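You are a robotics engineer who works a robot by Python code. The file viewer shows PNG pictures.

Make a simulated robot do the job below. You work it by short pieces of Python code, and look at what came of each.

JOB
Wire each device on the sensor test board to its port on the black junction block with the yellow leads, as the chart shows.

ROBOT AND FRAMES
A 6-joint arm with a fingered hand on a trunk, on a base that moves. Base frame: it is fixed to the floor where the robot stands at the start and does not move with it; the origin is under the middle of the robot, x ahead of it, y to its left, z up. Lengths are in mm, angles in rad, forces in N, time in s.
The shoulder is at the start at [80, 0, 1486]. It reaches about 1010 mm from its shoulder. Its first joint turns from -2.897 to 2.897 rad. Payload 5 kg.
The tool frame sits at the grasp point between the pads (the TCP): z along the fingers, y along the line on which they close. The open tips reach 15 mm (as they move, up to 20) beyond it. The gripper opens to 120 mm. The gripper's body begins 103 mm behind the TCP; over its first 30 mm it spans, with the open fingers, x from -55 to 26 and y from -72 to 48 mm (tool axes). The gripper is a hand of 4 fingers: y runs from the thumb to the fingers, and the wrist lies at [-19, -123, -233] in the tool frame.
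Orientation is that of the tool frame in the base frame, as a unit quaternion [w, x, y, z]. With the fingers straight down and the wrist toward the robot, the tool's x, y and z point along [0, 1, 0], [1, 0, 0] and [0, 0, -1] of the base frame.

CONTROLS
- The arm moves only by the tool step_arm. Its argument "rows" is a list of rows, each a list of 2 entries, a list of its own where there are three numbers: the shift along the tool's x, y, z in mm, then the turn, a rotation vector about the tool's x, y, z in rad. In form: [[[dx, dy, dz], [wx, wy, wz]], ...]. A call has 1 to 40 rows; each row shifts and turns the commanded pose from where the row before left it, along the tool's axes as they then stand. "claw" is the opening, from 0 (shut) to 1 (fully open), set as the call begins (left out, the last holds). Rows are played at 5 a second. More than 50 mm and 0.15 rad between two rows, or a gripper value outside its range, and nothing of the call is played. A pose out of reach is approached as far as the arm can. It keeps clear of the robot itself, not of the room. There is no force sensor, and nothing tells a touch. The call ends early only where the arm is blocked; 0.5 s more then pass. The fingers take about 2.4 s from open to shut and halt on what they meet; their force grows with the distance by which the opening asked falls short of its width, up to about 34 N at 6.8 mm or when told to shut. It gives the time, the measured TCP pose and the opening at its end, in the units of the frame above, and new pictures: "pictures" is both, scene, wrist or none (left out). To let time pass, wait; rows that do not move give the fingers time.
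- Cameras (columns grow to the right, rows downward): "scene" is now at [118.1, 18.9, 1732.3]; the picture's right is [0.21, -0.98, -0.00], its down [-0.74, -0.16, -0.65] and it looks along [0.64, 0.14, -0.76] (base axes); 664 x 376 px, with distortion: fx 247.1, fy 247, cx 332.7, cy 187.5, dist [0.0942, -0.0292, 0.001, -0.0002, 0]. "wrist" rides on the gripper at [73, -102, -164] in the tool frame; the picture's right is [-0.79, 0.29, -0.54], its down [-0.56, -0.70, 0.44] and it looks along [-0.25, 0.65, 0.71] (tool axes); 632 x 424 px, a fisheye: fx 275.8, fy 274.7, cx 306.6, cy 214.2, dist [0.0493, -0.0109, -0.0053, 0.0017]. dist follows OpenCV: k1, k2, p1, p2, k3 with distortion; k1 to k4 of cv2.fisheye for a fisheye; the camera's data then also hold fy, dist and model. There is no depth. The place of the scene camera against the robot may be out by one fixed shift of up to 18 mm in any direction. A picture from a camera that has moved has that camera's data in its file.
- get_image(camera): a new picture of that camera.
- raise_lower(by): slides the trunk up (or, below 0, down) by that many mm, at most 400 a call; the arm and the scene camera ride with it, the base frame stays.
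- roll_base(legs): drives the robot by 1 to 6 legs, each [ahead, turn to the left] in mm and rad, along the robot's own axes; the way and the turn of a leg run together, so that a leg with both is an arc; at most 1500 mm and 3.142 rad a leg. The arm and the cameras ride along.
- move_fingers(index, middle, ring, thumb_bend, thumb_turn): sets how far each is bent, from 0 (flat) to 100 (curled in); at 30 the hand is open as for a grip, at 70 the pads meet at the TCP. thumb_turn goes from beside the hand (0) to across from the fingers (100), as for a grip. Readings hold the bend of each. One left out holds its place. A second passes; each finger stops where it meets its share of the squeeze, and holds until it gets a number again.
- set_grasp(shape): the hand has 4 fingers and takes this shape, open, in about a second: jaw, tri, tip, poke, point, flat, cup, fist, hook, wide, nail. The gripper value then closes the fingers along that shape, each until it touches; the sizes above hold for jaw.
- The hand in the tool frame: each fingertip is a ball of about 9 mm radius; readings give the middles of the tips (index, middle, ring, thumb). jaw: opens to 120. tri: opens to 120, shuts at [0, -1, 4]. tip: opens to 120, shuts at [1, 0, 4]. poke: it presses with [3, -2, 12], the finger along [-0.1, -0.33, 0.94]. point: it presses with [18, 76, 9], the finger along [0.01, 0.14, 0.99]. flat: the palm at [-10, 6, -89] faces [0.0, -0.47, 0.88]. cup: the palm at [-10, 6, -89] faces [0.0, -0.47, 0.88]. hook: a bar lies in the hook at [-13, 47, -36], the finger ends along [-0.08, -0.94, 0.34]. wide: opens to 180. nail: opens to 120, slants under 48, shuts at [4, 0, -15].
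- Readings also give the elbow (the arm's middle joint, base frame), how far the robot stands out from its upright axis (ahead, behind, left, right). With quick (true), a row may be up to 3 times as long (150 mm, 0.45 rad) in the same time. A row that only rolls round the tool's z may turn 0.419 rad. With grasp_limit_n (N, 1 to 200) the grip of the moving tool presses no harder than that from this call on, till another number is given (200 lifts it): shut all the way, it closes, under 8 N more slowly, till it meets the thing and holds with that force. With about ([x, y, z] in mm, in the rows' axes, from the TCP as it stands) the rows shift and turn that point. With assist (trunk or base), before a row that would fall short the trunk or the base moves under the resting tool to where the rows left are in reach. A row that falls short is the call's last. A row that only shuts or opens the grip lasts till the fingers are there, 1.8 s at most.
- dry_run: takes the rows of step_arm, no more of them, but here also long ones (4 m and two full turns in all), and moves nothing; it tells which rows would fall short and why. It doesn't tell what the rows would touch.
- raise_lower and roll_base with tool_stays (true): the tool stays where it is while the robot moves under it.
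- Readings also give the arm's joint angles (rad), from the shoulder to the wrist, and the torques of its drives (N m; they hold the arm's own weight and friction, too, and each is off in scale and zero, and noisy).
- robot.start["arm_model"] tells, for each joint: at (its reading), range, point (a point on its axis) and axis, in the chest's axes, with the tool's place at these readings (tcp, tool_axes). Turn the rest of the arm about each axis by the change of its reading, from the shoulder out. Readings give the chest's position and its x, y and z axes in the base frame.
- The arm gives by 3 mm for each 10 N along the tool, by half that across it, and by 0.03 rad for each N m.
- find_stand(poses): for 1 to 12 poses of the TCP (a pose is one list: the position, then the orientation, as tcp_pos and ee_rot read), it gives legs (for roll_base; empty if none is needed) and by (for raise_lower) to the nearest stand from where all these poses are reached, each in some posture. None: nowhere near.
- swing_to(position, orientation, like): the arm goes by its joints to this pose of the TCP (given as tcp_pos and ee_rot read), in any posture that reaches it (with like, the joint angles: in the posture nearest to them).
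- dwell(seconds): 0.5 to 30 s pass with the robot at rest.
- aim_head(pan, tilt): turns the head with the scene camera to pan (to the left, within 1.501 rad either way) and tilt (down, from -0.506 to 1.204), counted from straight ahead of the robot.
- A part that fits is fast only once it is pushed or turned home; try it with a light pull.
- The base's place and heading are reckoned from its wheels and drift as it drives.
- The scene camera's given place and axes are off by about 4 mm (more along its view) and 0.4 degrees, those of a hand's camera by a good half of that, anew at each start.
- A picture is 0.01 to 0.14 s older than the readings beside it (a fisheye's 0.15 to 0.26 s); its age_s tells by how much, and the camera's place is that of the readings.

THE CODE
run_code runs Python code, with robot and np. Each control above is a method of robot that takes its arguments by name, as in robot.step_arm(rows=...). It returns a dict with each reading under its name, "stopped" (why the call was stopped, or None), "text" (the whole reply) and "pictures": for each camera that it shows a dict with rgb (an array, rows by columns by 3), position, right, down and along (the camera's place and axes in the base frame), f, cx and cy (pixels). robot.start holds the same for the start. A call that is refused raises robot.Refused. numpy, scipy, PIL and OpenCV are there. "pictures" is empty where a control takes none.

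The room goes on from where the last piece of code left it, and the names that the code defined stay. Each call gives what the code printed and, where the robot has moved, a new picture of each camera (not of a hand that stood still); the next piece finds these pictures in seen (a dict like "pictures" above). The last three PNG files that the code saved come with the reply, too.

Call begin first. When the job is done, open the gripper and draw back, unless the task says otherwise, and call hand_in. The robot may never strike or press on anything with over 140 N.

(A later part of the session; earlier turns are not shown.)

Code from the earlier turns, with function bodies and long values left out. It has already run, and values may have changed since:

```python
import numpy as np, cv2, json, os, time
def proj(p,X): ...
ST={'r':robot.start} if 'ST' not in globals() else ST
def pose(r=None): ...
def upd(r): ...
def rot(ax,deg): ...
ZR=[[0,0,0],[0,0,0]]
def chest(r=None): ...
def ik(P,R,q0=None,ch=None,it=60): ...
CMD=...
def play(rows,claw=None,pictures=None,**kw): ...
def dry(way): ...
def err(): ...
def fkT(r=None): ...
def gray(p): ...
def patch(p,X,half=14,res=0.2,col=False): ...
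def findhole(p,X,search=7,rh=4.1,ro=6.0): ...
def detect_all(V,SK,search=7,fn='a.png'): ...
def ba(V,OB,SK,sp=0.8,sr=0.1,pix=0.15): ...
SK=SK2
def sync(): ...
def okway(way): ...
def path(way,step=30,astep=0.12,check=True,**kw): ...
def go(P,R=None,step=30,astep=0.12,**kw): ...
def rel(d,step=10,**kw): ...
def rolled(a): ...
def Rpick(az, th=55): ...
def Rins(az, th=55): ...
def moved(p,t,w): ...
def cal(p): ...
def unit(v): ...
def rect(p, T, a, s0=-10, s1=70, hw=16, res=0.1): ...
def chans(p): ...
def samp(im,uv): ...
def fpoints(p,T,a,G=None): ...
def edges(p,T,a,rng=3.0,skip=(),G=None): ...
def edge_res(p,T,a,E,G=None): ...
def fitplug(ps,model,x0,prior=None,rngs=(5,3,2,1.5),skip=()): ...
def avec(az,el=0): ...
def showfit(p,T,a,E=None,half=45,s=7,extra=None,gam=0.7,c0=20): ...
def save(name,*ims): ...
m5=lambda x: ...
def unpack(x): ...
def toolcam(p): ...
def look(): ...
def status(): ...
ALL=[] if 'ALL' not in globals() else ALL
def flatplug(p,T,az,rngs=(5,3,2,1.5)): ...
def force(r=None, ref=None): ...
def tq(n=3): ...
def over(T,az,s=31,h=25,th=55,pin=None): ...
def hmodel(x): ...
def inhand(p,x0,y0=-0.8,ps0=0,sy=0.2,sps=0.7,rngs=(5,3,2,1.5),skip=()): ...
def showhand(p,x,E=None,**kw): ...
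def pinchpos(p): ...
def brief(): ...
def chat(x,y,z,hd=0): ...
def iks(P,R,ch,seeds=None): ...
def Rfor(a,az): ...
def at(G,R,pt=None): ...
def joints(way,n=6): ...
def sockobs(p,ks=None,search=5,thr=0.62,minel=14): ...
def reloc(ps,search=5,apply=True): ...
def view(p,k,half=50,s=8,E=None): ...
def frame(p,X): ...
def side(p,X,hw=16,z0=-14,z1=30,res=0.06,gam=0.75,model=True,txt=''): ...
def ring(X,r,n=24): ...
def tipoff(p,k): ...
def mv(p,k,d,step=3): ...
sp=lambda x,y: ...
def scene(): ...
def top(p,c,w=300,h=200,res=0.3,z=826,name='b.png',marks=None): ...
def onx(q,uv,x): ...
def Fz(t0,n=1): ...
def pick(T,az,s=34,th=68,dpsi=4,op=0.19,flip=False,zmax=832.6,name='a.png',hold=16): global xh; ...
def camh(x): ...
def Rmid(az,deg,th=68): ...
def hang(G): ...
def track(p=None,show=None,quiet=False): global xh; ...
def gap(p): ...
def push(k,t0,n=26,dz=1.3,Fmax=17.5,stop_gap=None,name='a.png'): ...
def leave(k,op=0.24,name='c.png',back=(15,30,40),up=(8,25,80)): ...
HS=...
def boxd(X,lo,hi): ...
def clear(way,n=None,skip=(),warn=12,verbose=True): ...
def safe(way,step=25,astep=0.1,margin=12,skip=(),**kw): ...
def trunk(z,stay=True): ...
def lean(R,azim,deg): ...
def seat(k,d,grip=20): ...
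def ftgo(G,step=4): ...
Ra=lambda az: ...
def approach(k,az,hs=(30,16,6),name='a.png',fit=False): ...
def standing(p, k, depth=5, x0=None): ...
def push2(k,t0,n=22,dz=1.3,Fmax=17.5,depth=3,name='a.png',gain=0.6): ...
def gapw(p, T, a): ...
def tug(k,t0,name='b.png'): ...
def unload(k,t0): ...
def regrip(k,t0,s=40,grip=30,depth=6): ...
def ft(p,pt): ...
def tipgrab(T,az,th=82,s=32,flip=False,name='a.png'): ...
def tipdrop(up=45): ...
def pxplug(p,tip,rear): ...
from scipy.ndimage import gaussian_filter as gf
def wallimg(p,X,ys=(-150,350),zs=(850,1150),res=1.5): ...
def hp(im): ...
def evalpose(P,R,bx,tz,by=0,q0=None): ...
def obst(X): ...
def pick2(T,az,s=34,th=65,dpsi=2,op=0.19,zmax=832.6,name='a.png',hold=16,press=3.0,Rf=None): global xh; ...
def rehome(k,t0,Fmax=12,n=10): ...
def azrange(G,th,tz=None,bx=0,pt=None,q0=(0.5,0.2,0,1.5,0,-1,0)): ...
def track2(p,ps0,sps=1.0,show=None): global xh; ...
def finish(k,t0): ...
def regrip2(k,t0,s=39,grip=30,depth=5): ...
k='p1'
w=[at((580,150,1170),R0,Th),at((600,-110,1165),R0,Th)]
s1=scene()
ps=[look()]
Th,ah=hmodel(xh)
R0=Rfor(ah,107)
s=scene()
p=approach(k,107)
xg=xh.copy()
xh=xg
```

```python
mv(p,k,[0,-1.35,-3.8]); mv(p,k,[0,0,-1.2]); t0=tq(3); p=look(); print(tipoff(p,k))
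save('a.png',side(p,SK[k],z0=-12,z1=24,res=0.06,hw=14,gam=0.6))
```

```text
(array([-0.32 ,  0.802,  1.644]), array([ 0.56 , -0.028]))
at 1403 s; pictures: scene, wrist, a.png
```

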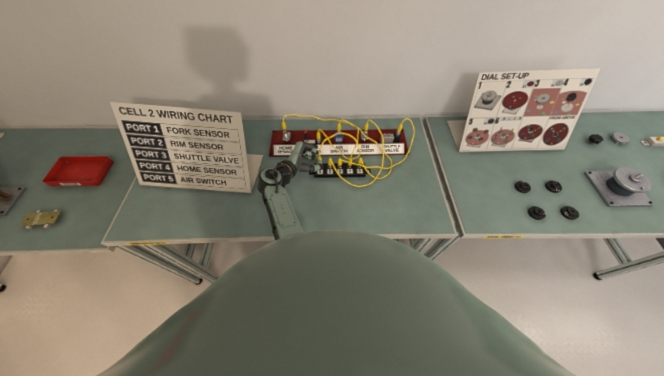

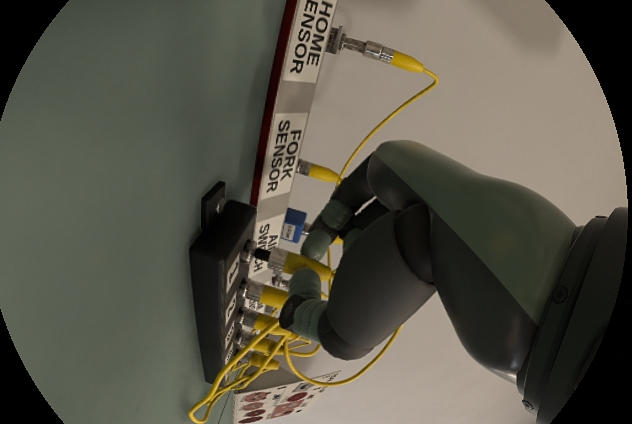

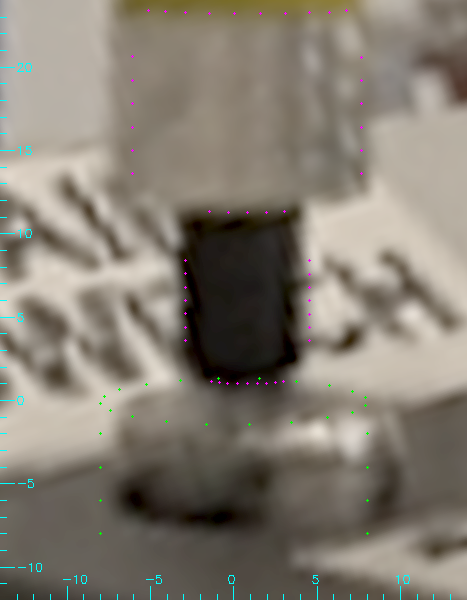

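```python
mv(p,k,[0,0.75,0]); mv(p,k,[0,0,-0.5]); t0=tq(3)
push(k,t0,stop_gap=7.0,n=9)
```

```text
0 [-0.6  0.5 -0.8] F [-1.1  1.4  1.5] gap 9.9 7.0
1 [-0.7  0.3 -1.4] F [-1.6  1.7  2.9] gap 9.7 6.6
2 [-0.7 -0.7 -2.3] F [-0.4  1.   3.9] gap 8.2 6.5
3 [-1.  -0.4 -2.8] F [-1.   1.8  4.6] gap 8.4 6.4
4 [-1.6 -0.2 -4.1] F [-2.6  2.5  5.5] gap 8.0 6.3
5 [-0.9 -0.2 -3.9] F [-2.1  1.7  5.7] gap 6.8 6.3
at 1409 s; pictures: scene, wrist, a.png
```

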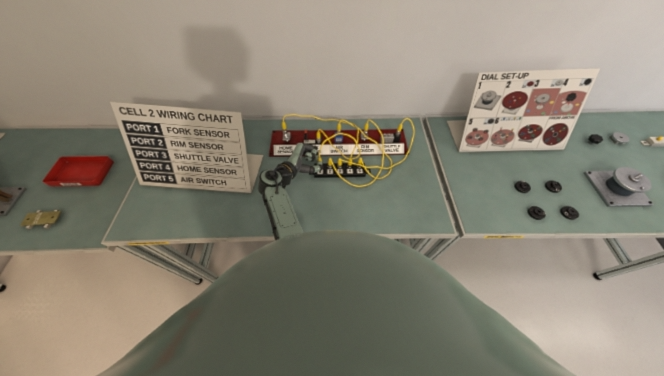

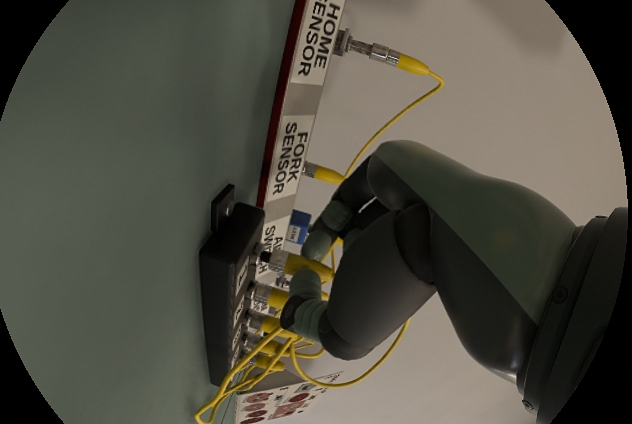

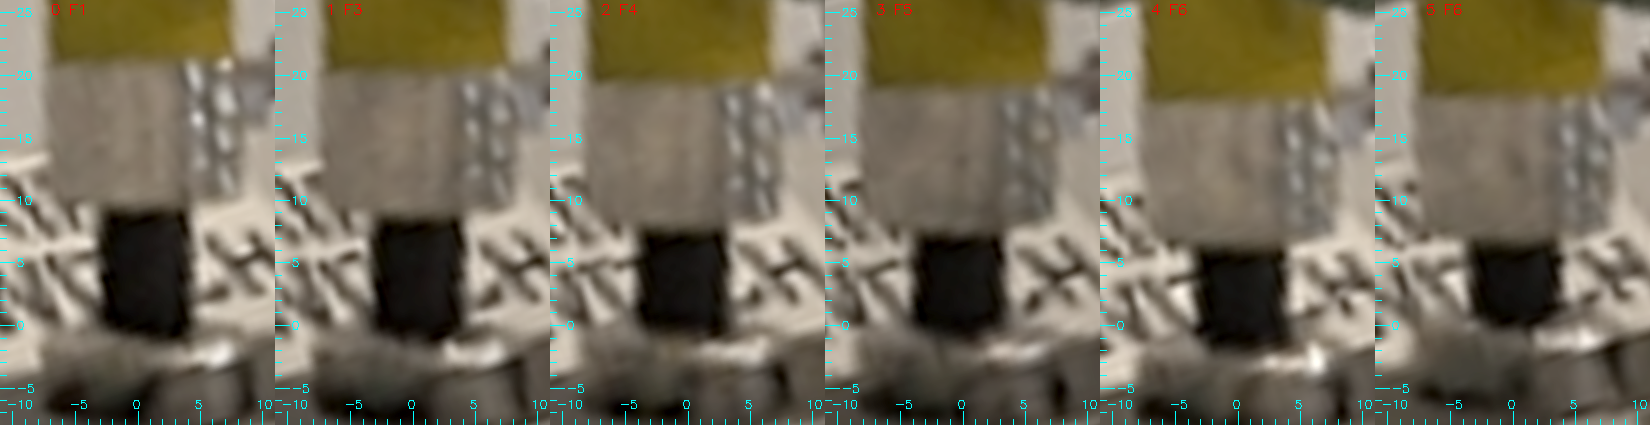

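```python
done=push2(k,t0,n=3,Fmax=9.5,depth=4,gain=0.5)
play([ZR]*3,claw=0.0,grasp_limit_n=26); print(brief())
if ST['r']['opening']>5.2: done=push2(k,t0,n=9,Fmax=18,depth=5,gain=0.4)
print(done,brief())
```

```text
0 F [-1.   1.8  7. ] depth 3.9 gap 6.0 tilt 0.8  grip at 36.9 range -3.4 (52, 0.24) 6.3
1 F [-0.8  2.2  8.9] depth 4.5 gap 5.9 tilt 1.0  grip at 36.7 range -4.2 (49, 0.2) 6.3
2 F [-1.8  2.  10.1] depth 4.3 gap 4.7 tilt 1.5  grip at 36.3 range -4.1 (47, 0.22) 6.3
open 4.7 idx [4.4, 10.2, -13.8] thumb [3.1, -16.4, -17.5]
False open 4.7 idx [4.4, 10.2, -13.8] thumb [3.1, -16.4, -17.5]
at 1411 s; pictures: scene, wrist, a.png
```

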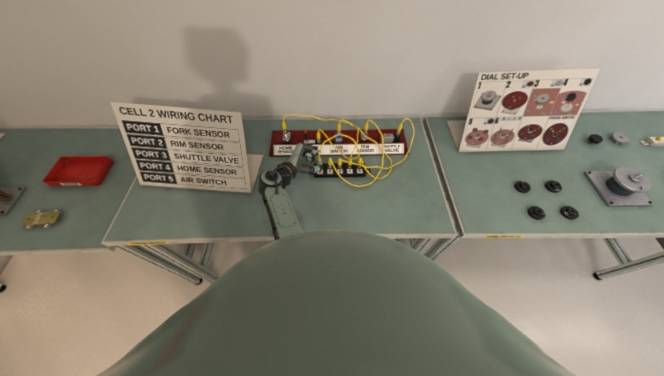

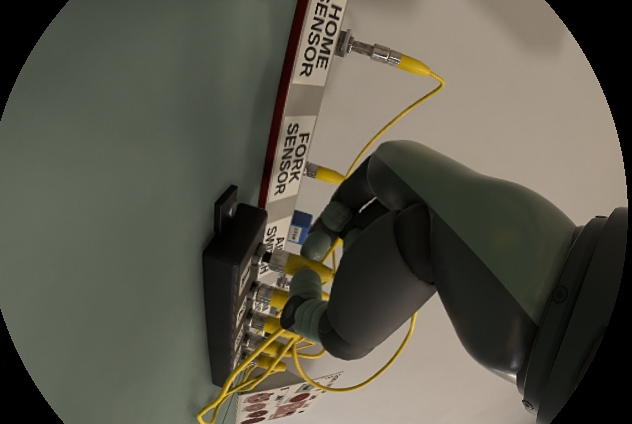

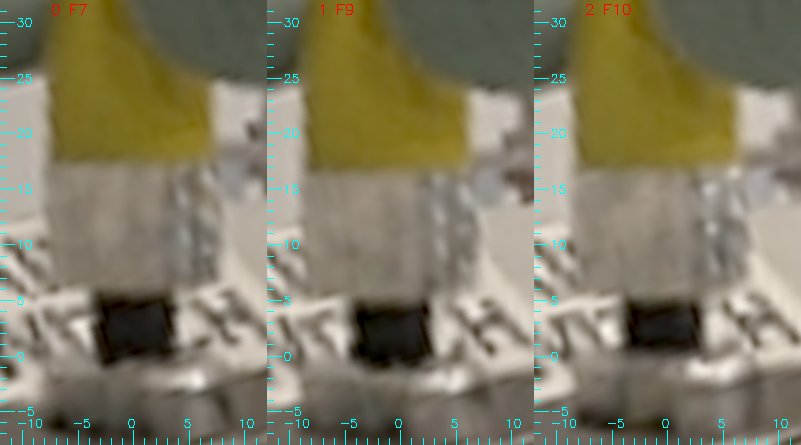

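```python
t0=regrip2(k,t0,depth=5.3)
p=look(); save('b.png',side(p,SK[k],hw=20,z0=-10,z1=50,res=0.09,model=None,gam=0.6))
if ST['r']['opening']>5:
    done=push2(k,t0,Fmax=20,depth=5,gain=0.4,n=16); print(done,brief(),pose()[0]-CMD[0])
```

```text
unloaded [-4.324 -1.866  1.152]
[ 0.6  4.4  3.9  0.3 -0. ] (54, 0.22) [  1.8  -4.3 -12.7]
[-0.2  4.8  2.8 -0.5 -0. ] (61, 0.2) [  3.1  -1.9 -15.9]
[ 1.   3.4  3.1 -0.2 -0. ] (62, 0.2) [  3.7  -2.4 -17. ]
open 7.8 idx [4.1, 11.0, -14.8] thumb [2.6, -15.4, -16.4] [ 1.131 -0.416 -0.076] [1.138 4.558 4.023 1.063 0.   ]
0 F [ 1.4 -0.5  3.3] depth 4.4 gap 4.7 tilt 1.9  grip at 38.9 range 1.1 (57, 0.17) 7.6
1 F [ 0.9 -1.9  3.8] depth 4.6 gap 4.7 tilt 3.4  grip at 38.2 range 0.1 (53, 0.21) 6.7
2 F [ 1.1 -2.1  5.4] depth 4.7 gap 4.9 tilt 3.2  grip at 38.3 range 0.2 (52, 0.17) 6.7
3 F [ 4.1 -3.6  6.6] depth 4.7 gap 4.8 tilt 2.8  grip at 37.9 range 0.7 (53, 0.11) 6.7
4 F [ 3.  -3.7  8.7] depth 4.5 gap 4.3 tilt 2.7  grip at 38.0 range -0.4 (53, 0.21) 6.7
5 F [ 3.9 -3.9 11.3] depth 5.4 gap 4.2 tilt 1.1  grip at 38.1 range 0.4 (51, 0.19) 6.8
6 F [ 4.6 -4.  11.9] depth 4.9 gap 3.7 tilt 1.2  grip at 37.9 range -0.4 (52, 0.2) 6.8
7 F [ 4.  -3.9  9.3] depth 3.8 gap 0.0 tilt 0.1  grip at 32.8 range 0.6 (22, 0.21) 6.8
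8 F [ 5.  -3.5 11.1] depth 9.4 gap 0.0 tilt 1.1  grip at 38.0 range 0.5 (48, 0.2) 6.8
True open 6.8 idx [5.7, 10.7, -15.4] thumb [2.5, -13.8, -18.1] [2.916 1.948 7.097]
at 1426 s; pictures: scene, wrist, b.png, a.png
```

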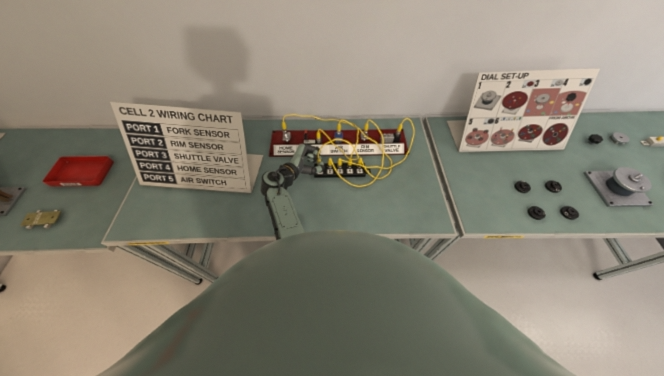

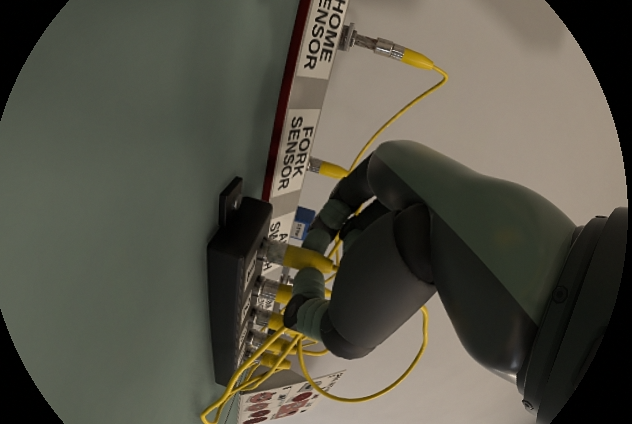

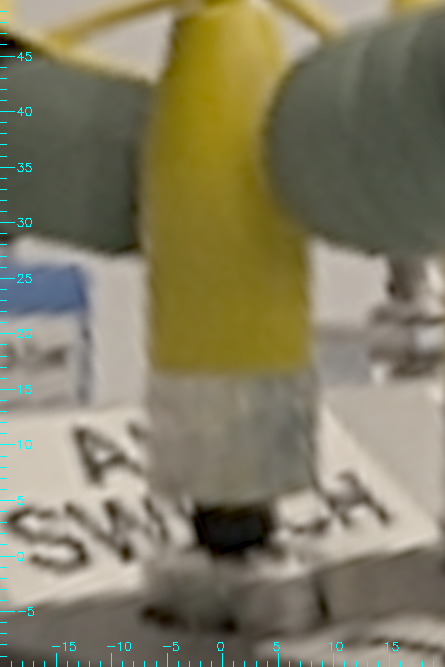

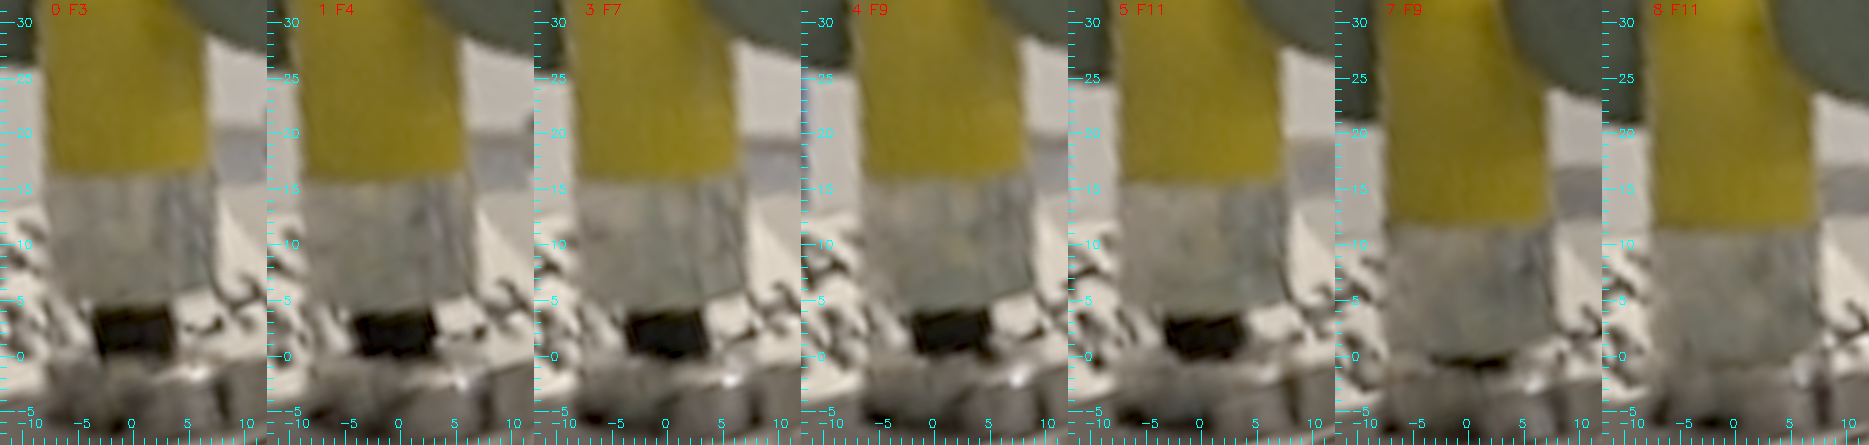

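```python
mv(ALL[-1],k,[0,0,-1.3]); finish(k,t0)
```

```text
[ 4.92  -1.119 15.559]
tug F 7.8 gap 0.0 depth 9.0
tug F 1.3 gap 0.0 depth 10.1
tug F -1.2 gap 0.0 depth 9.7
tug F -1.0 gap 0.0 depth 9.7
tug F -4.6 gap 0.0 depth 9.0
held True
pressed [ 4.294 -0.505 16.072] 8.240903629725267
rest [ 8.178 -1.096  2.509] [0.9 1.7 1.3]
at 1437 s; pictures: scene, wrist, b.png, a.png, c.png
```

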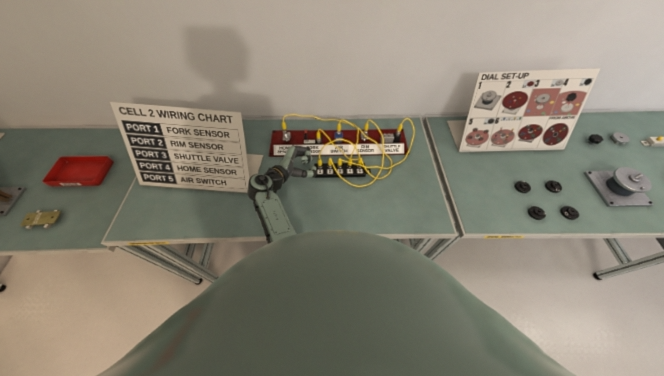

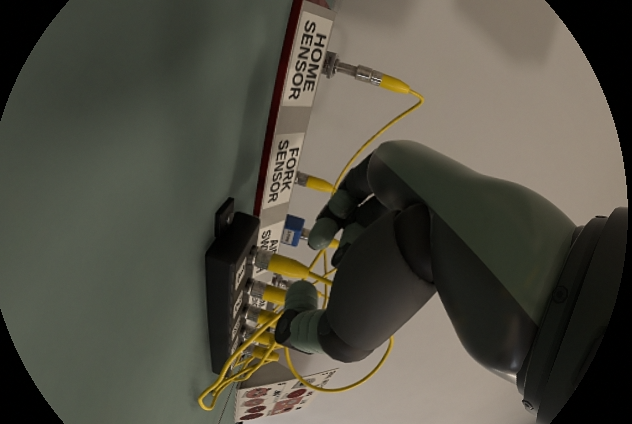

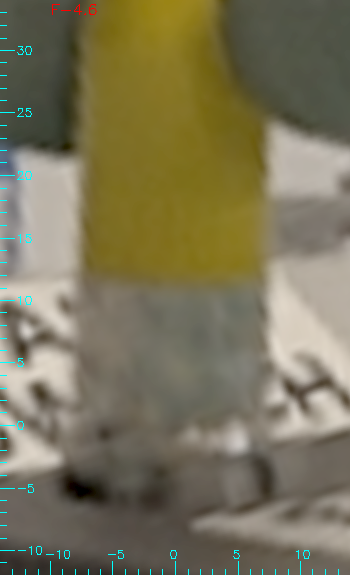

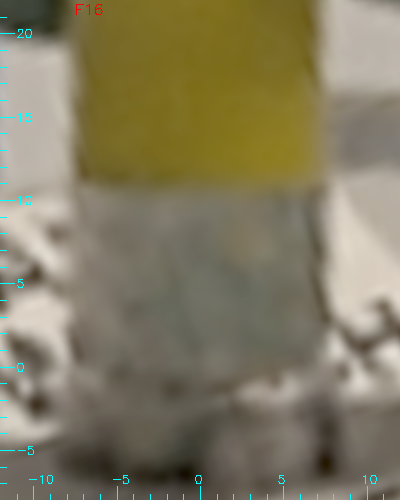

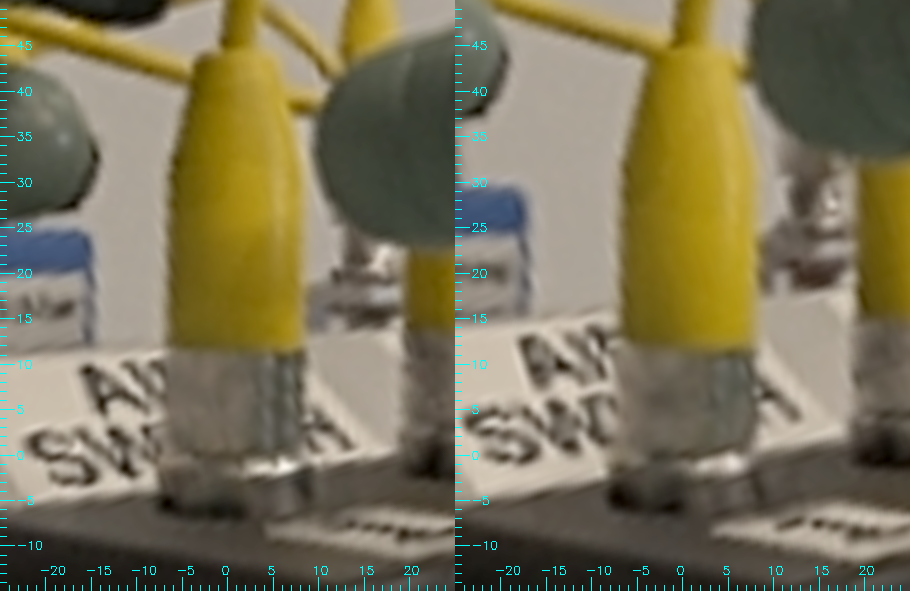

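```python
safe([(CMD[0]+[-20,12,20],None),(CMD[0]+[-80,0,60],None)],step=12,margin=5)
obst0=obst
def obst(X):
    d=obst0(X)
    d['loops']=boxd(X,(635,-250,0),(800,66,900)); d['bloop']=boxd(X,(690,-130,0),(900,72,1050)); d['arcs']=boxd(X,(825,-360,0),(900,220,1020)); d['varc']=boxd(X,(700,-375,0),(880,-200,990))
    return d
p=look(); Rc=p['R'].T@np.array([p['right'],p['down'],p['along']]).T; Cc=p['R'].T@(p['position']-p['P'])
def campose(C,yaw,pitch,roll):
    al=avec(yaw,pitch); r=unit(np.cross(al,[0,0,1.])); d=np.cross(al,r); M=rot(al,roll)@np.array([r,d,al]).T
    R=M@Rc.T; return C-R@Cc,R,M
def clearance(P,R,pts=None):
    sph=[(P+R@np.array(c_),r) for nm,c_,r in HS]+[(P+R@np.array(c_),12) for c_ in ((3,25,-15),(3,-25,-15))]
    if pts is not None: sph+=[(pts[3]+(pts[5]-pts[3])*t,62) for t in (0,.25,.5,.75)]
    return min(min(obst(X).values())-r for X,r in sph)
rng_=np.random.default_rng(0); import time
def search(k,n=2500,rr=(90,260),azs=(-180,180),el=(0,6)):
    out=[]; X=SK[k]; t=time.time()
    for i in range(n):
        r=rng_.uniform(*rr); a=rng_.uniform(*azs); C=X-r*avec(a)+[0,0,r*np.tan(np.radians(rng_.uniform(*el)))]
        if min(obst(C).values())<30: continue
        for j in range(4):
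            y,pi_,ro=a+rng_.uniform(-50,50),rng_.uniform(-10,55),rng_.uniform(-180,180)
            P,R,M=campose(C,y,pi_,ro); v=M.T@unit(X-C); th=np.arccos(v[2]); u=276*th*v[:2]/np.hypot(*v[:2])+[306,214]
            if not(35<u[0]<255 and 30<u[1]<395 and th<0.98): continue
            if clearance(P,R)<14: continue
            out.append((r,a,C,P,R,u))
    out.sort(key=lambda o:o[0]); res=[]
    for o in out[:60]:
        q,e,pts=ik(o[3],o[4],it=80)
        if e<0.003 and q[1]>-0.1 and abs(q[5])<1.9 and q[3]>0.4 and clearance(o[3],o[4],pts)>12: res.append(o+(q,))
        if len(res)>=4: break
    for o in res: print(k,round(o[0]),round(o[1]),o[2].round(0),o[5].round(0),o[6].round(2))
    return res
V={k_:search(k_,n=1200) for k_ in ('fork','air','rim','valve','p5')}
```

```text
q [-0.52  0.24  0.    1.41 -1.2  -1.15  0.07] e 0.0 elbow z 1025
  q [-0.57  0.1   0.    1.71 -1.15 -1.25 -0.07] e 0.0 elbow z 1010
  clearance {'p1': (49.7, 'ipip', 0), 'table': (52.6, 'cam', 0)}
p5 195 -15 [527. -56. 867.] [116.  57.] [ 0.   -0.03  0.    1.46 -2.53 -0.82  1.06]
p5 230 -6 [487. -81. 870.] [103. 299.] [ 0.42 -0.05  0.    1.47 -0.72  0.84  0.01]
p5 237 -42 [540.  54. 871.] [ 74. 122.] [-0.3   0.04  0.    1.36 -1.96 -1.55  1.19]
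p5 241 -25 [498.  -3. 873.] [220. 107.] [-0.05 -0.08  0.    1.65 -1.51 -0.8   0.59]
at 1440 s; pictures: scene, wrist
```

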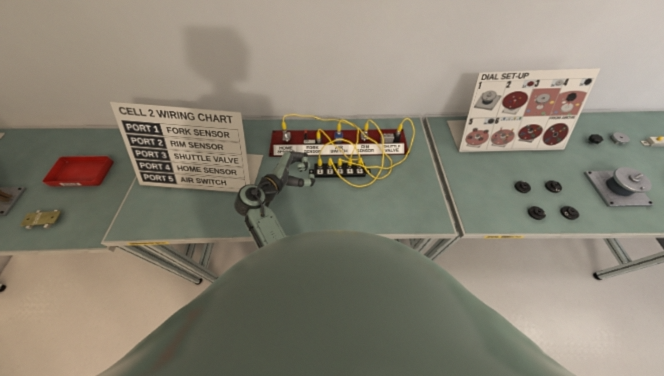

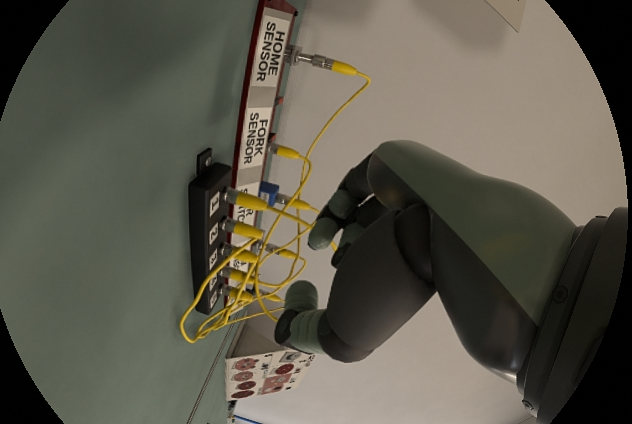

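```python
def views(k,i0,elr=(-3,9),rmax=420):
    out=[]
    for i in range(i0,len(ALL)):
        p=ALL[i]; d=SK[k]-p['position']; r=np.hypot(d[0],d[1]); e=np.degrees(np.arctan2(-d[2],r))
        if elr[0]<e<elr[1] and r<rmax and unit(d)@p['along']>0.4:
            u=proj(p,SK[k])
            if 20<u[0]<300 and 15<u[1]<410: out.append((i,round(r),round(e,1),u.round(0).tolist()))
    return out
print(len(ALL))
for k_ in ('fork','air','rim','valve','p5'):
    v=views(k_,385); print(k_,len(v),v[::max(1,len(v)//14)])
```

```text
793
fork 24 [(395, 193, np.float64(8.5), [269.0, 252.0]), (396, 193, np.float64(8.5), [269.0, 253.0]), (397, 193, np.float64(8.8), [269.0, 253.0]), (398, 193, np.float64(8.7), [269.0, 253.0]), (399, 193, np.float64(7.4), [276.0, 253.0]), (400, 193, np.float64(7.3), [276.0, 253.0]), (401, 193, np.float64(7.3), [275.0, 254.0]), (402, 193, np.float64(7.5), [276.0, 254.0]), (403, 194, np.float64(7.8), [275.0, 253.0]), (404, 194, np.float64(7.8), [275.0, 252.0]), (405, 194, np.float64(8.1), [274.0, 251.0]), (406, 194, np.float64(8.1), [273.0, 251.0]), (407, 192, np.float64(8.6), [271.0, 250.0]), (486, 240, np.float64(8.7), [159.0, 393.0]), (487, 241, np.float64(8.4), [161.0, 393.0]), (488, 241, np.float64(8.4), [161.0, 393.0]), (489, 242, np.float64(8.6), [160.0, 392.0]), (490, 242, np.float64(8.8), [159.0, 393.0]), (491, 241, np.float64(8.9), [158.0, 393.0]), (492, 241, np.float64(8.9), [159.0, 392.0]), (689, 291, np.float64(8.5), [297.0, 130.0]), (758, 309, np.float64(8.4), [287.0, 161.0]), (759, 309, np.float64(6.5), [297.0, 163.0]), (791, 340, np.float64(5.6), [298.0, 177.0])]
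air 34 [(385, 256, np.float64(1.1), [279.0, 338.0]), (387, 254, np.float64(-0.1), [285.0, 338.0]), (389, 255, np.float64(-0.5), [287.0, 338.0]), (391, 254, np.float64(-1.1), [290.0, 340.0]), (393, 255, np.float64(-1.0), [290.0, 341.0]), (395, 255, np.float64(-1.7), [292.0, 342.0]), (397, 255, np.float64(-1.4), [292.0, 343.0]), (399, 255, np.float64(-2.5), [299.0, 343.0]), (401, 254, np.float64(-2.6), [298.0, 344.0]), (403, 255, np.float64(-2.2), [297.0, 342.0]), (405, 255, np.float64(-1.9), [296.0, 341.0]), (407, 253, np.float64(-1.6), [294.0, 341.0]), (409, 293, np.float64(5.2), [259.0, 339.0]), (606, 319, np.float64(8.3), [292.0, 164.0]), (608, 319, np.float64(8.7), [298.0, 167.0]), (754, 359, np.float64(7.6), [275.0, 219.0]), (756, 360, np.float64(7.5), [274.0, 221.0])]
rim 37 [(385, 347, np.float64(0.6), [261.0, 399.0]), (387, 345, np.float64(-0.3), [265.0, 400.0]), (389, 346, np.float64(-0.6), [267.0, 400.0]), (391, 345, np.float64(-1.0), [269.0, 402.0]), (393, 346, np.float64(-1.0), [269.0, 402.0]), (395, 346, np.float64(-1.5), [271.0, 403.0]), (397, 346, np.float64(-1.3), [271.0, 404.0]), (399, 346, np.float64(-2.0), [277.0, 404.0]), (401, 346, np.float64(-2.1), [276.0, 405.0]), (403, 346, np.float64(-1.8), [275.0, 404.0]), (405, 346, np.float64(-1.6), [274.0, 402.0]), (407, 344, np.float64(-1.4), [272.0, 403.0]), (409, 385, np.float64(3.7), [247.0, 394.0]), (554, 356, np.float64(8.3), [282.0, 212.0]), (556, 355, np.float64(3.7), [300.0, 218.0]), (607, 384, np.float64(6.7), [279.0, 236.0]), (609, 382, np.float64(3.8), [297.0, 241.0]), (686, 411, np.float64(7.5), [281.0, 258.0]), (688, 408, np.float64(2.8), [292.0, 261.0])]
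valve 0 []
p5 141 [(559, 223, np.float64(8.8), [253.0, 287.0]), (569, 222, np.float64(6.3), [264.0, 291.0]), (579, 222, np.float64(7.3), [261.0, 285.0]), (589, 237, np.float64(6.8), [262.0, 293.0]), (619, 258, np.float64(6.0), [255.0, 314.0]), (629, 254, np.float64(6.7), [253.0, 309.0]), (639, 251, np.float64(6.5), [252.0, 311.0]), (649, 265, np.float64(5.8), [256.0, 313.0]), (697, 292, np.float64(5.5), [256.0, 339.0]), (707, 289, np.float64(6.4), [253.0, 335.0]), (717, 290, np.float64(4.9), [260.0, 338.0]), (761, 325, np.float64(5.4), [242.0, 353.0]), (771, 322, np.float64(4.9), [246.0, 353.0]), (781, 321, np.float64(4.8), [247.0, 353.0]), (791, 357, np.float64(5.8), [243.0, 346.0])]
at 1440 s; pictures: none, as the robot has not moved
```

```python
def sview(p,X,hw=14,z0=-14,z1=30,res=0.1):
    er,el=frame(p,X); u=np.arange(-hw,hw,res); z=np.arange(z1,z0,-res); U,Z=np.meshgrid(u,z)
    G=X+U[...,None]*el+Z[...,None]*np.array([0,0,1.])
    uv=proj(p,G.reshape(-1,3)).reshape(U.shape+(2,)).astype(np.float32)
    return cv2.remap(p['rgb'],uv[...,0],uv[...,1],cv2.INTER_CUBIC).astype(np.float32)
def stack(ps_,X,txt=''):
    big=[sview(p,X,19,-19,35) for p in ps_]; big=[b/np.percentile(b,90) for b in big]
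    ref=big[len(big)//2][50:-50,50:-50]; 
    for it in range(2):
        al=[]
        for b in big:
            m=cv2.matchTemplate(b,ref[:,50:-50].copy(),cv2.TM_CCOEFF_NORMED)[:,50:-50]; y,x=np.unravel_index(m.argmax(),m.shape); al.append(b[y:y+440,x:x+280])
        ref=np.mean(al,0).astype(np.float32)
    im=ref+1.2*(ref-gf(ref,(9,9,0))); im=(255*np.clip(im/1.15,0,1)**0.8).astype(np.uint8).copy()
    for b in range(-13,30):
        y=int((30-b)*10); cv2.line(im,(0,y),(14 if b%5==0 else 6,y),(0,255,255),1)
        if b%5==0: cv2.putText(im,str(b),(16,y+4),0,.4,(0,255,255),1)
    cv2.putText(im,txt,(50,14),0,.5,(255,0,0),1); return im
ims=[stack(ALL[401:404],SK['fork'],'fork pressed'),stack(ALL[407:410],SK['fork'],'fork after'),stack(ALL[386:408],SK['air'],'air'),stack(ALL[386:408],SK['rim'],'rim'),stack(ALL[572:590],SK['p5'],'p5'),stack(ALL[630:650],SK['p4'],'p4')]
save('a.png',*ims)
```

```text
at 1440 s; pictures: a.png
```

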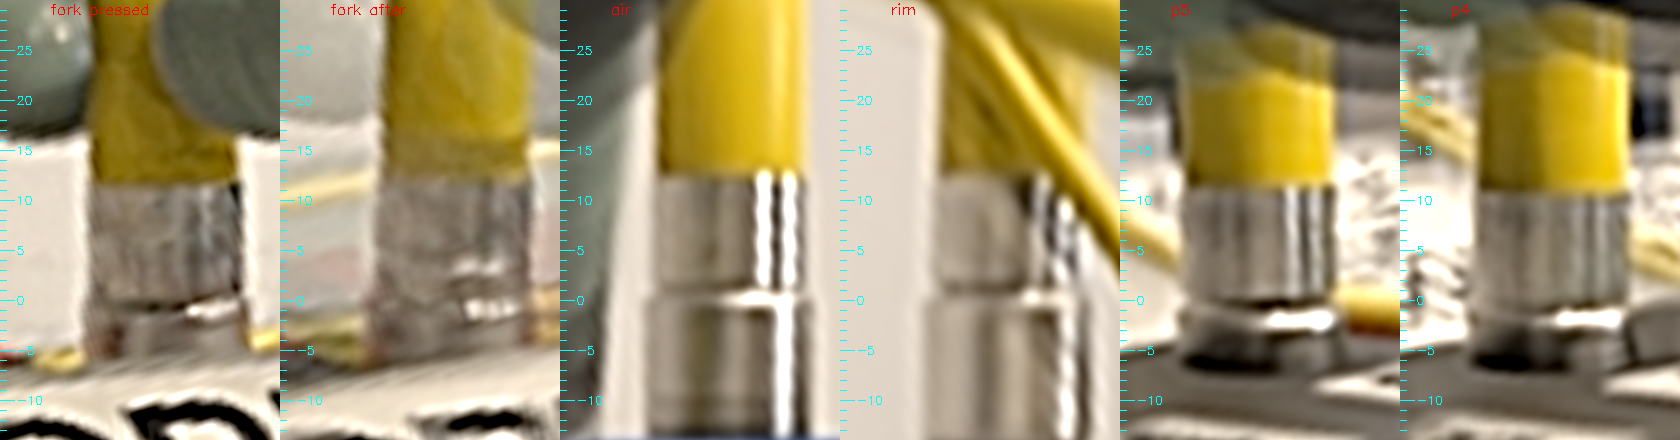

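```python
def search2(k,n,rr,azs,el=(0,5),tz=None,tmax=40):
    X=SK[k]; res=[]; t=time.time(); c,C_=chest(); ch=(np.array([c[0],c[1],tz or c[2]]),C_)
    for i in range(n):
        if time.time()-t>tmax: break
        r=rng_.uniform(*rr); a=rng_.uniform(*azs); C=X-r*avec(a)+[0,0,r*np.tan(np.radians(rng_.uniform(*el)))]
        y,pi_,ro=a+rng_.uniform(-45,30),rng_.uniform(-10,45),rng_.uniform(-130,-40)
        P,R,M=campose(C,y,pi_,ro); v=M.T@unit(X-C); th=np.arccos(v[2]); u=276*th*v[:2]/np.hypot(*v[:2])+[306,214]
        if not(35<u[0]<270 and 30<u[1]<395 and th<0.98): continue
        if clearance(P,R)<14: continue
        q,e,pts=ik(P,R,[0.2,0.2,0,1.6,-0.9,-1,-0.2],ch=ch,it=50)
        if e<0.003 and q[1]>-0.05 and -1.9<q[5]<-0.3 and q[3]>0.4 and clearance(P,R,pts)>12: res.append((r,a,C,P,R,u,q,(y,pi_,ro)))
    res.sort(key=lambda o:o[0])
    for o in res[:6]: print(k,round(o[0]),round(o[1]),o[2].round(0),o[5].round(0),o[6].round(2),np.round(o[7]))
    return res
print(np.degrees(np.arctan2(p['right'][2],-p['down'][2])))
Vv=search2('valve',4000,(190,340),(-15,45),tmax=25)
```

```text
106.85990397802583
valve 294 -13 [ 587. -208.  882.] [115.  66.] [ 0.39  0.18  0.    1.24 -2.83 -0.69  1.73] [-39.  44. -93.]
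valve 303 13 [ 578. -343.  891.] [ 94. 108.] [ 0.78  0.63  0.    0.5   2.48 -0.78 -2.83] [-32.  21. -48.]
valve 303 10 [ 574. -325.  898.] [151.  81.] [ 0.75  0.5   0.    0.82  2.04 -0.46 -2.47] [-31.   9. -55.]
valve 303 -11 [ 576. -216.  907.] [168.  72.] [ 0.41  0.17  0.    1.4  -2.7  -0.31  1.47] [ -31.   31. -104.]
valve 308 10 [ 570. -329.  892.] [215.  38.] [ 0.74  0.53  0.    0.82  1.45 -0.38 -1.99] [-31.  -3. -62.]
valve 308 -9 [ 569. -226.  894.] [122.  64.] [ 0.48  0.16  0.    1.33 -2.8  -0.47  1.92] [-44.  35. -81.]
at 1440 s; pictures: none, as the robot has not moved
```

```python
w=[at((560,20,970),Rins(105,70)),at((570,-300,970),Rins(105,70)),at((690,-445,940),Rins(112,70)),at((755,-445,903),Rins(116,70))]
print(clear(w), okway(w))
```

```text
q [-0.52 -0.04  0.    1.91 -1.17 -1.27 -0.2 ] e 0.0 elbow z 1003
  q [ 0.42 -0.06  0.    1.93 -0.37 -0.61 -0.99] e 0.0 elbow z 1002
  q [ 0.63  0.37  0.    1.29  0.31 -0.38 -1.68] e 0.0 elbow z 1045
  q [ 0.59  0.55  0.    0.88  0.8  -0.2  -2.19] e 0.0 elbow z 1084
  clearance {'varc': (-40.8, 'palm', 3), 'arcs': (36.2, 'knuckI', 3), 'table': (46.5, 'cam', 3), 'bloop': (48.6, 'ipip', 0)}
-40.8 True
at 1440 s; pictures: scene, wrist
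```

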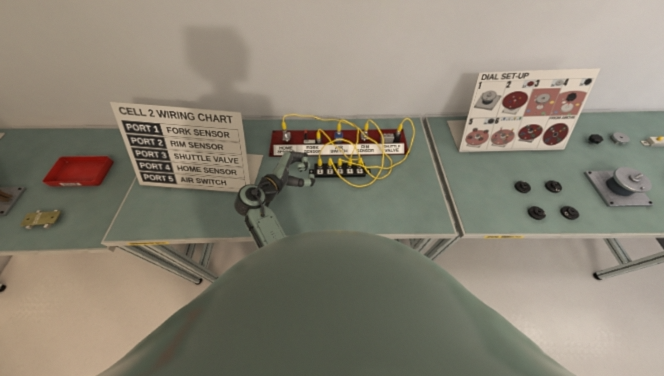

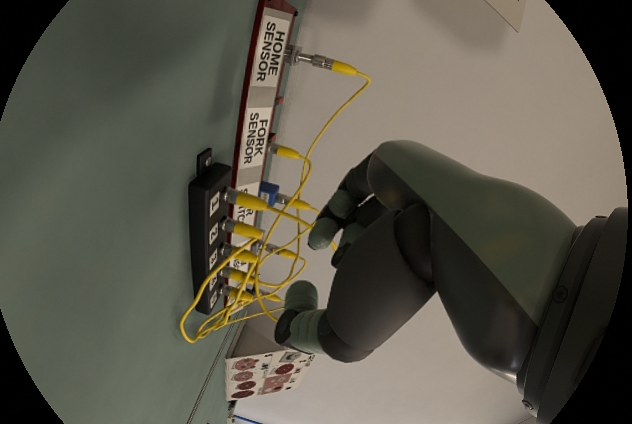

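```python
safe([at((560,20,970),Rins(105,70))],step=25,margin=10)
safe([at((580,-200,915),Rins(108,70))],step=25,margin=10); trunk(1360)
safe([at((585,-200,884),Rins(108,68))],step=15,margin=8)
PS=[]
for i in range(14): rel([0,-0.8,0.25*(-1)**i]); PS.append(look())
print(PS[0]['position'])
save('a.png',*[stack(PS,SK[k_],k_) for k_ in ('p1','p2','p3','p4','p5')]); save('c.png',PS[0]['rgb'])
safe([at((590,-350,930),Rins(112,70)),at((690,-455,915),Rins(118,70)),at((712,-455,900),Rins(118,70))],step=25,margin=-8)
VS=[]
for i in range(16): rel([0.5,-0.7,0.25*(-1)**i]); VS.append(look())
print(VS[0]['position'],proj(VS[0],SK['valve']))
save('b.png',stack(VS,SK['valve'],'valve'))
```

```text
q [-0.52 -0.04  0.    1.91 -1.17 -1.27 -0.2 ] e 0.0 elbow z 1003
  clearance {'bloop': (48.6, 'ipip', 0)}
  q [ 0.16 -0.13  0.    1.84 -0.79 -0.59 -0.53] e 0.0 elbow z 1002
  clearance {'loops': (14.7, 'ipip', 0), 'table': (58.5, 'cam', 0)}
trunk 1358.5
  q [ 0.16 -0.11  0.    1.9  -0.67 -0.66 -0.65] e 0.0 elbow z 949
  clearance {'loops': (-1.7, 'ipip', 0), 'table': (33.5, 'cam', 0), 'bloop': (58.2, 'knuckI', 0)}
Traceback (most recent call last):
  File "code222", line 3, in <module>
    safe([at((585,-200,884),Rins(108,68))],step=15,margin=8)
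    ~~~~^^^^^^^^^^^^^^^^^^^^^^^^^^^^^^^^^^^^^^^^^^^^^^^^^^^^
RuntimeError: too close
at 1445 s; pictures: scene, wrist
```

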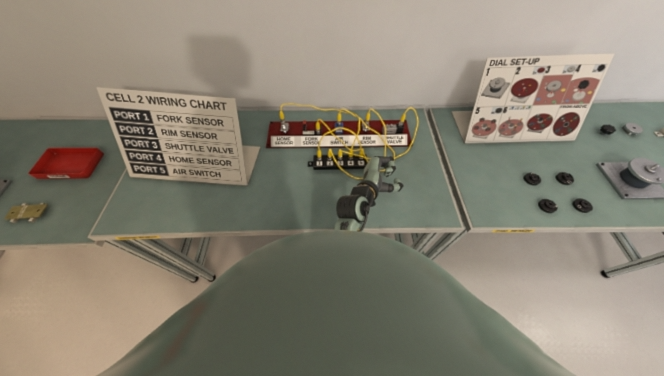

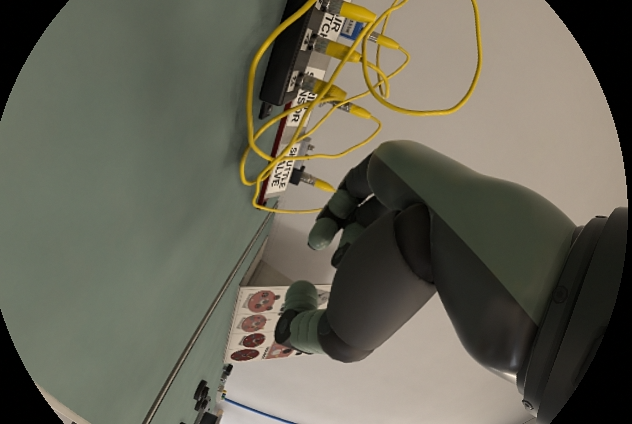

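```python
safe([at((570,-190,884),Rins(110,68))],step=15,margin=5)
PS=[]
for i in range(14): rel([0,-0.8,0.25*(-1)**i]); PS.append(look())
print(PS[0]['position'])
save('a.png',*[stack(PS,SK[k_],k_) for k_ in ('p3','p4','p5')])
safe([at((570,-350,930),Rins(112,70)),at((670,-465,915),Rins(118,70)),at((705,-465,900),Rins(118,70))],step=25,margin=-8)
VS=[]
for i in range(16): rel([0.5,-0.7,0.25*(-1)**i]); VS.append(look())
print(VS[0]['position'],proj(VS[0],SK['valve']))
save('b.png',stack(VS,SK['valve'],'valve'))
```

```text
q [ 0.16 -0.16  0.    1.95 -0.63 -0.64 -0.69] e 0.0 elbow z 950
  clearance {'loops': (10.0, 'ipip', 0), 'table': (34.5, 'cam', 0)}
[421.466 -72.053 876.542]
  q [ 0.61 -0.    0.    1.91  0.17 -0.62 -1.52] e 0.0 elbow z 951
  q [ 0.73  0.37  0.    1.37  0.63 -0.55 -2.  ] e 0.0 elbow z 992
  q [ 0.69  0.44  0.    1.21  0.65 -0.45 -2.04] e 0.0 elbow z 1007
  clearance {'varc': (-9.8, 'palm', 2), 'loops': (14.7, 'ipip', 0), 'table': (41.2, 'cam', 0)}
Traceback (most recent call last):
  File "code223", line 6, in <module>
    safe([at((570,-350,930),Rins(112,70)),at((670,-465,915),Rins(118,70)),at((705,-465,900),Rins(118,70))],step=25,margin=-8)
    ~~~~^^^^^^^^^^^^^^^^^^^^^^^^^^^^^^^^^^^^^^^^^^^^^^^^^^^^^^^^^^^^^^^^^^^^^^^^^^^^^^^^^^^^^^^^^^^^^^^^^^^^^^^^^^^^^^^^^^^^^
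RuntimeError: too close
at 1452 s; pictures: scene, wrist, a.png
```

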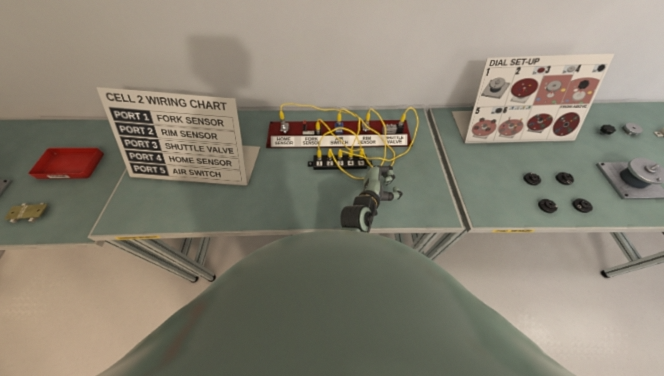

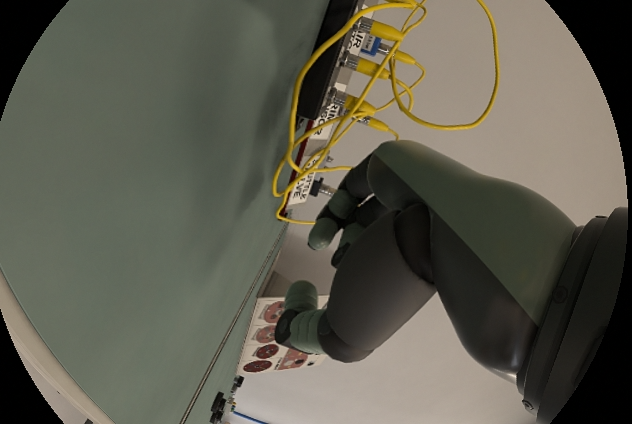

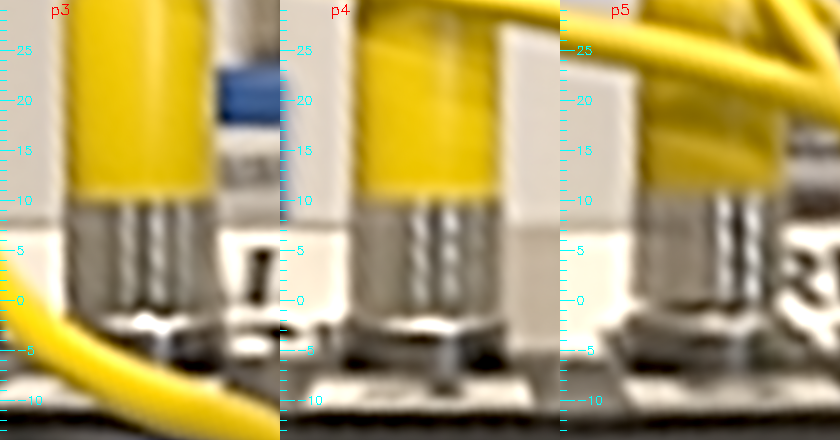

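```python
safe([at((570,-350,930),Rins(112,70)),at((660,-470,915),Rins(118,70)),at((690,-475,900),Rins(118,70))],step=25,margin=0)
VS=[]
for i in range(16): rel([0.3,-0.7,0.25*(-1)**i]); VS.append(look())
print(VS[0]['position'],proj(VS[0],SK['valve']))
save('b.png',stack(VS,SK['valve'],'valve'),stack(ALL[386:408],SK['rim'],'rim'),stack(ALL[386:408],SK['air'],'air'))
```

```text
q [ 0.61 -0.    0.    1.91  0.17 -0.62 -1.52] e 0.0 elbow z 951
  q [ 0.75  0.36  0.    1.39  0.65 -0.56 -2.02] e 0.0 elbow z 990
  q [ 0.72  0.43  0.    1.23  0.69 -0.48 -2.08] e 0.0 elbow z 1004
  clearance {'varc': (8.0, 'palm', 2), 'loops': (14.7, 'ipip', 0), 'table': (41.2, 'cam', 0)}
[ 526.901 -378.506  886.702] [373.732  39.867]
at 1463 s; pictures: scene, wrist, b.png
```

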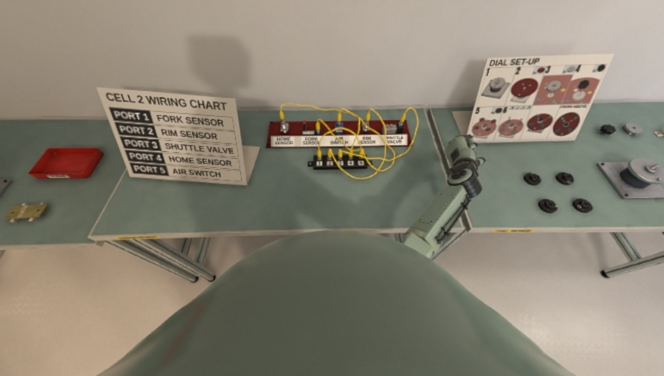

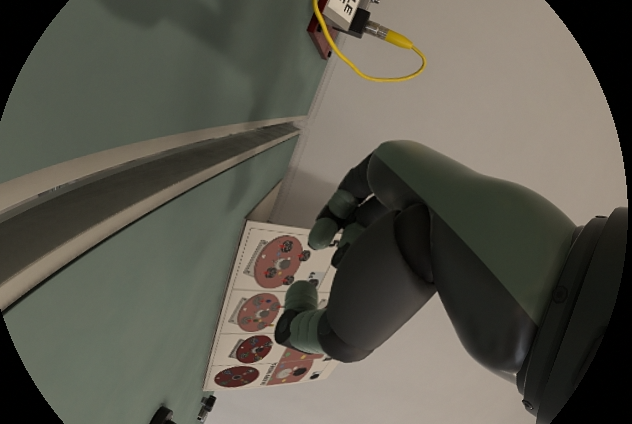

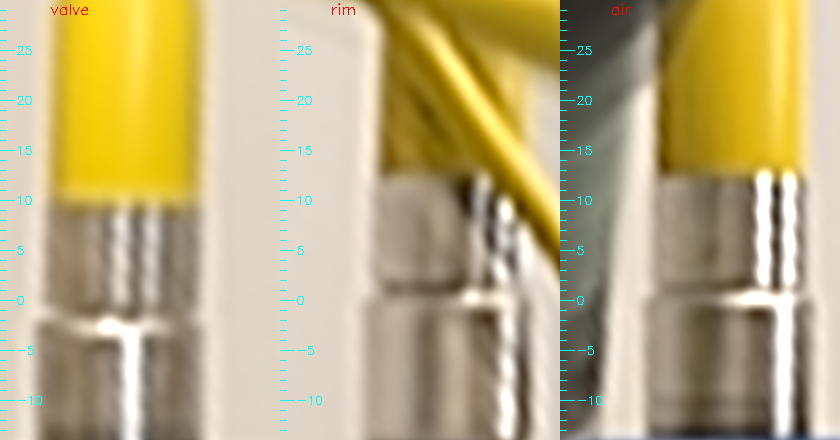

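```python
safe([at((600,-400,960),Rins(112,70)),at((590,-260,1000),Rmid(90,45,62))],step=25,margin=0); trunk(1440)
upd(robot.set_grasp(shape='poke')); print(ST['r']['fingertips'],ST['r']['bend'])
FT=np.array(ST['r']['fingertips'][0]); k='p5'; TOP=SK[k]+[0,0,45.0]
Rp=Rpick(85,62)
w=[at((650,-190,990),Rp,FT),at(TOP+[-5,-25,50],Rp,FT),at(TOP+[0,0,9+18],Rp,FT)]
print(clear(w+[at(TOP+[0,0,4],Rp,FT)],skip=('p5','bloop','loops','varc')))
```

```text
q [ 0.67  0.14  0.    1.82  0.24 -0.69 -1.58] e 0.0 elbow z 961
  q [ 0.51  0.37  0.    2.01  0.09 -1.69 -0.57] e 0.0 elbow z 993
  clearance {'varc': (8.8, 'knuckI', 0), 'table': (55.5, 'cam', 0)}
trunk 1437.8
[[3.4, 4.9, 4.9], [-11.9, -3.9, -50.7], [-33.5, -8.1, -58.5], [12.8, -2.1, -43.7]] [68.0, 90.0, 92.0, 100.0, 94.0]
  q [ 0.63  0.43  0.    1.56  0.68 -1.57 -0.22] e 0.0 elbow z 1084
  q [ 0.47  0.46  0.    1.39  0.63 -1.36 -0.2 ] e 0.0 elbow z 1089
  q [ 0.43  0.43  0.    1.36  0.61 -1.29 -0.19] e 0.0 elbow z 1084
  q [ 0.43  0.43  0.    1.3   0.63 -1.24 -0.23] e 0.001 elbow z 1083
  clearance {'arcs': (54.3, 'knuckI', 2), 'p4': (57.9, 'thumbIP', 3)}
54.3
at 1470 s; pictures: scene, wrist
```

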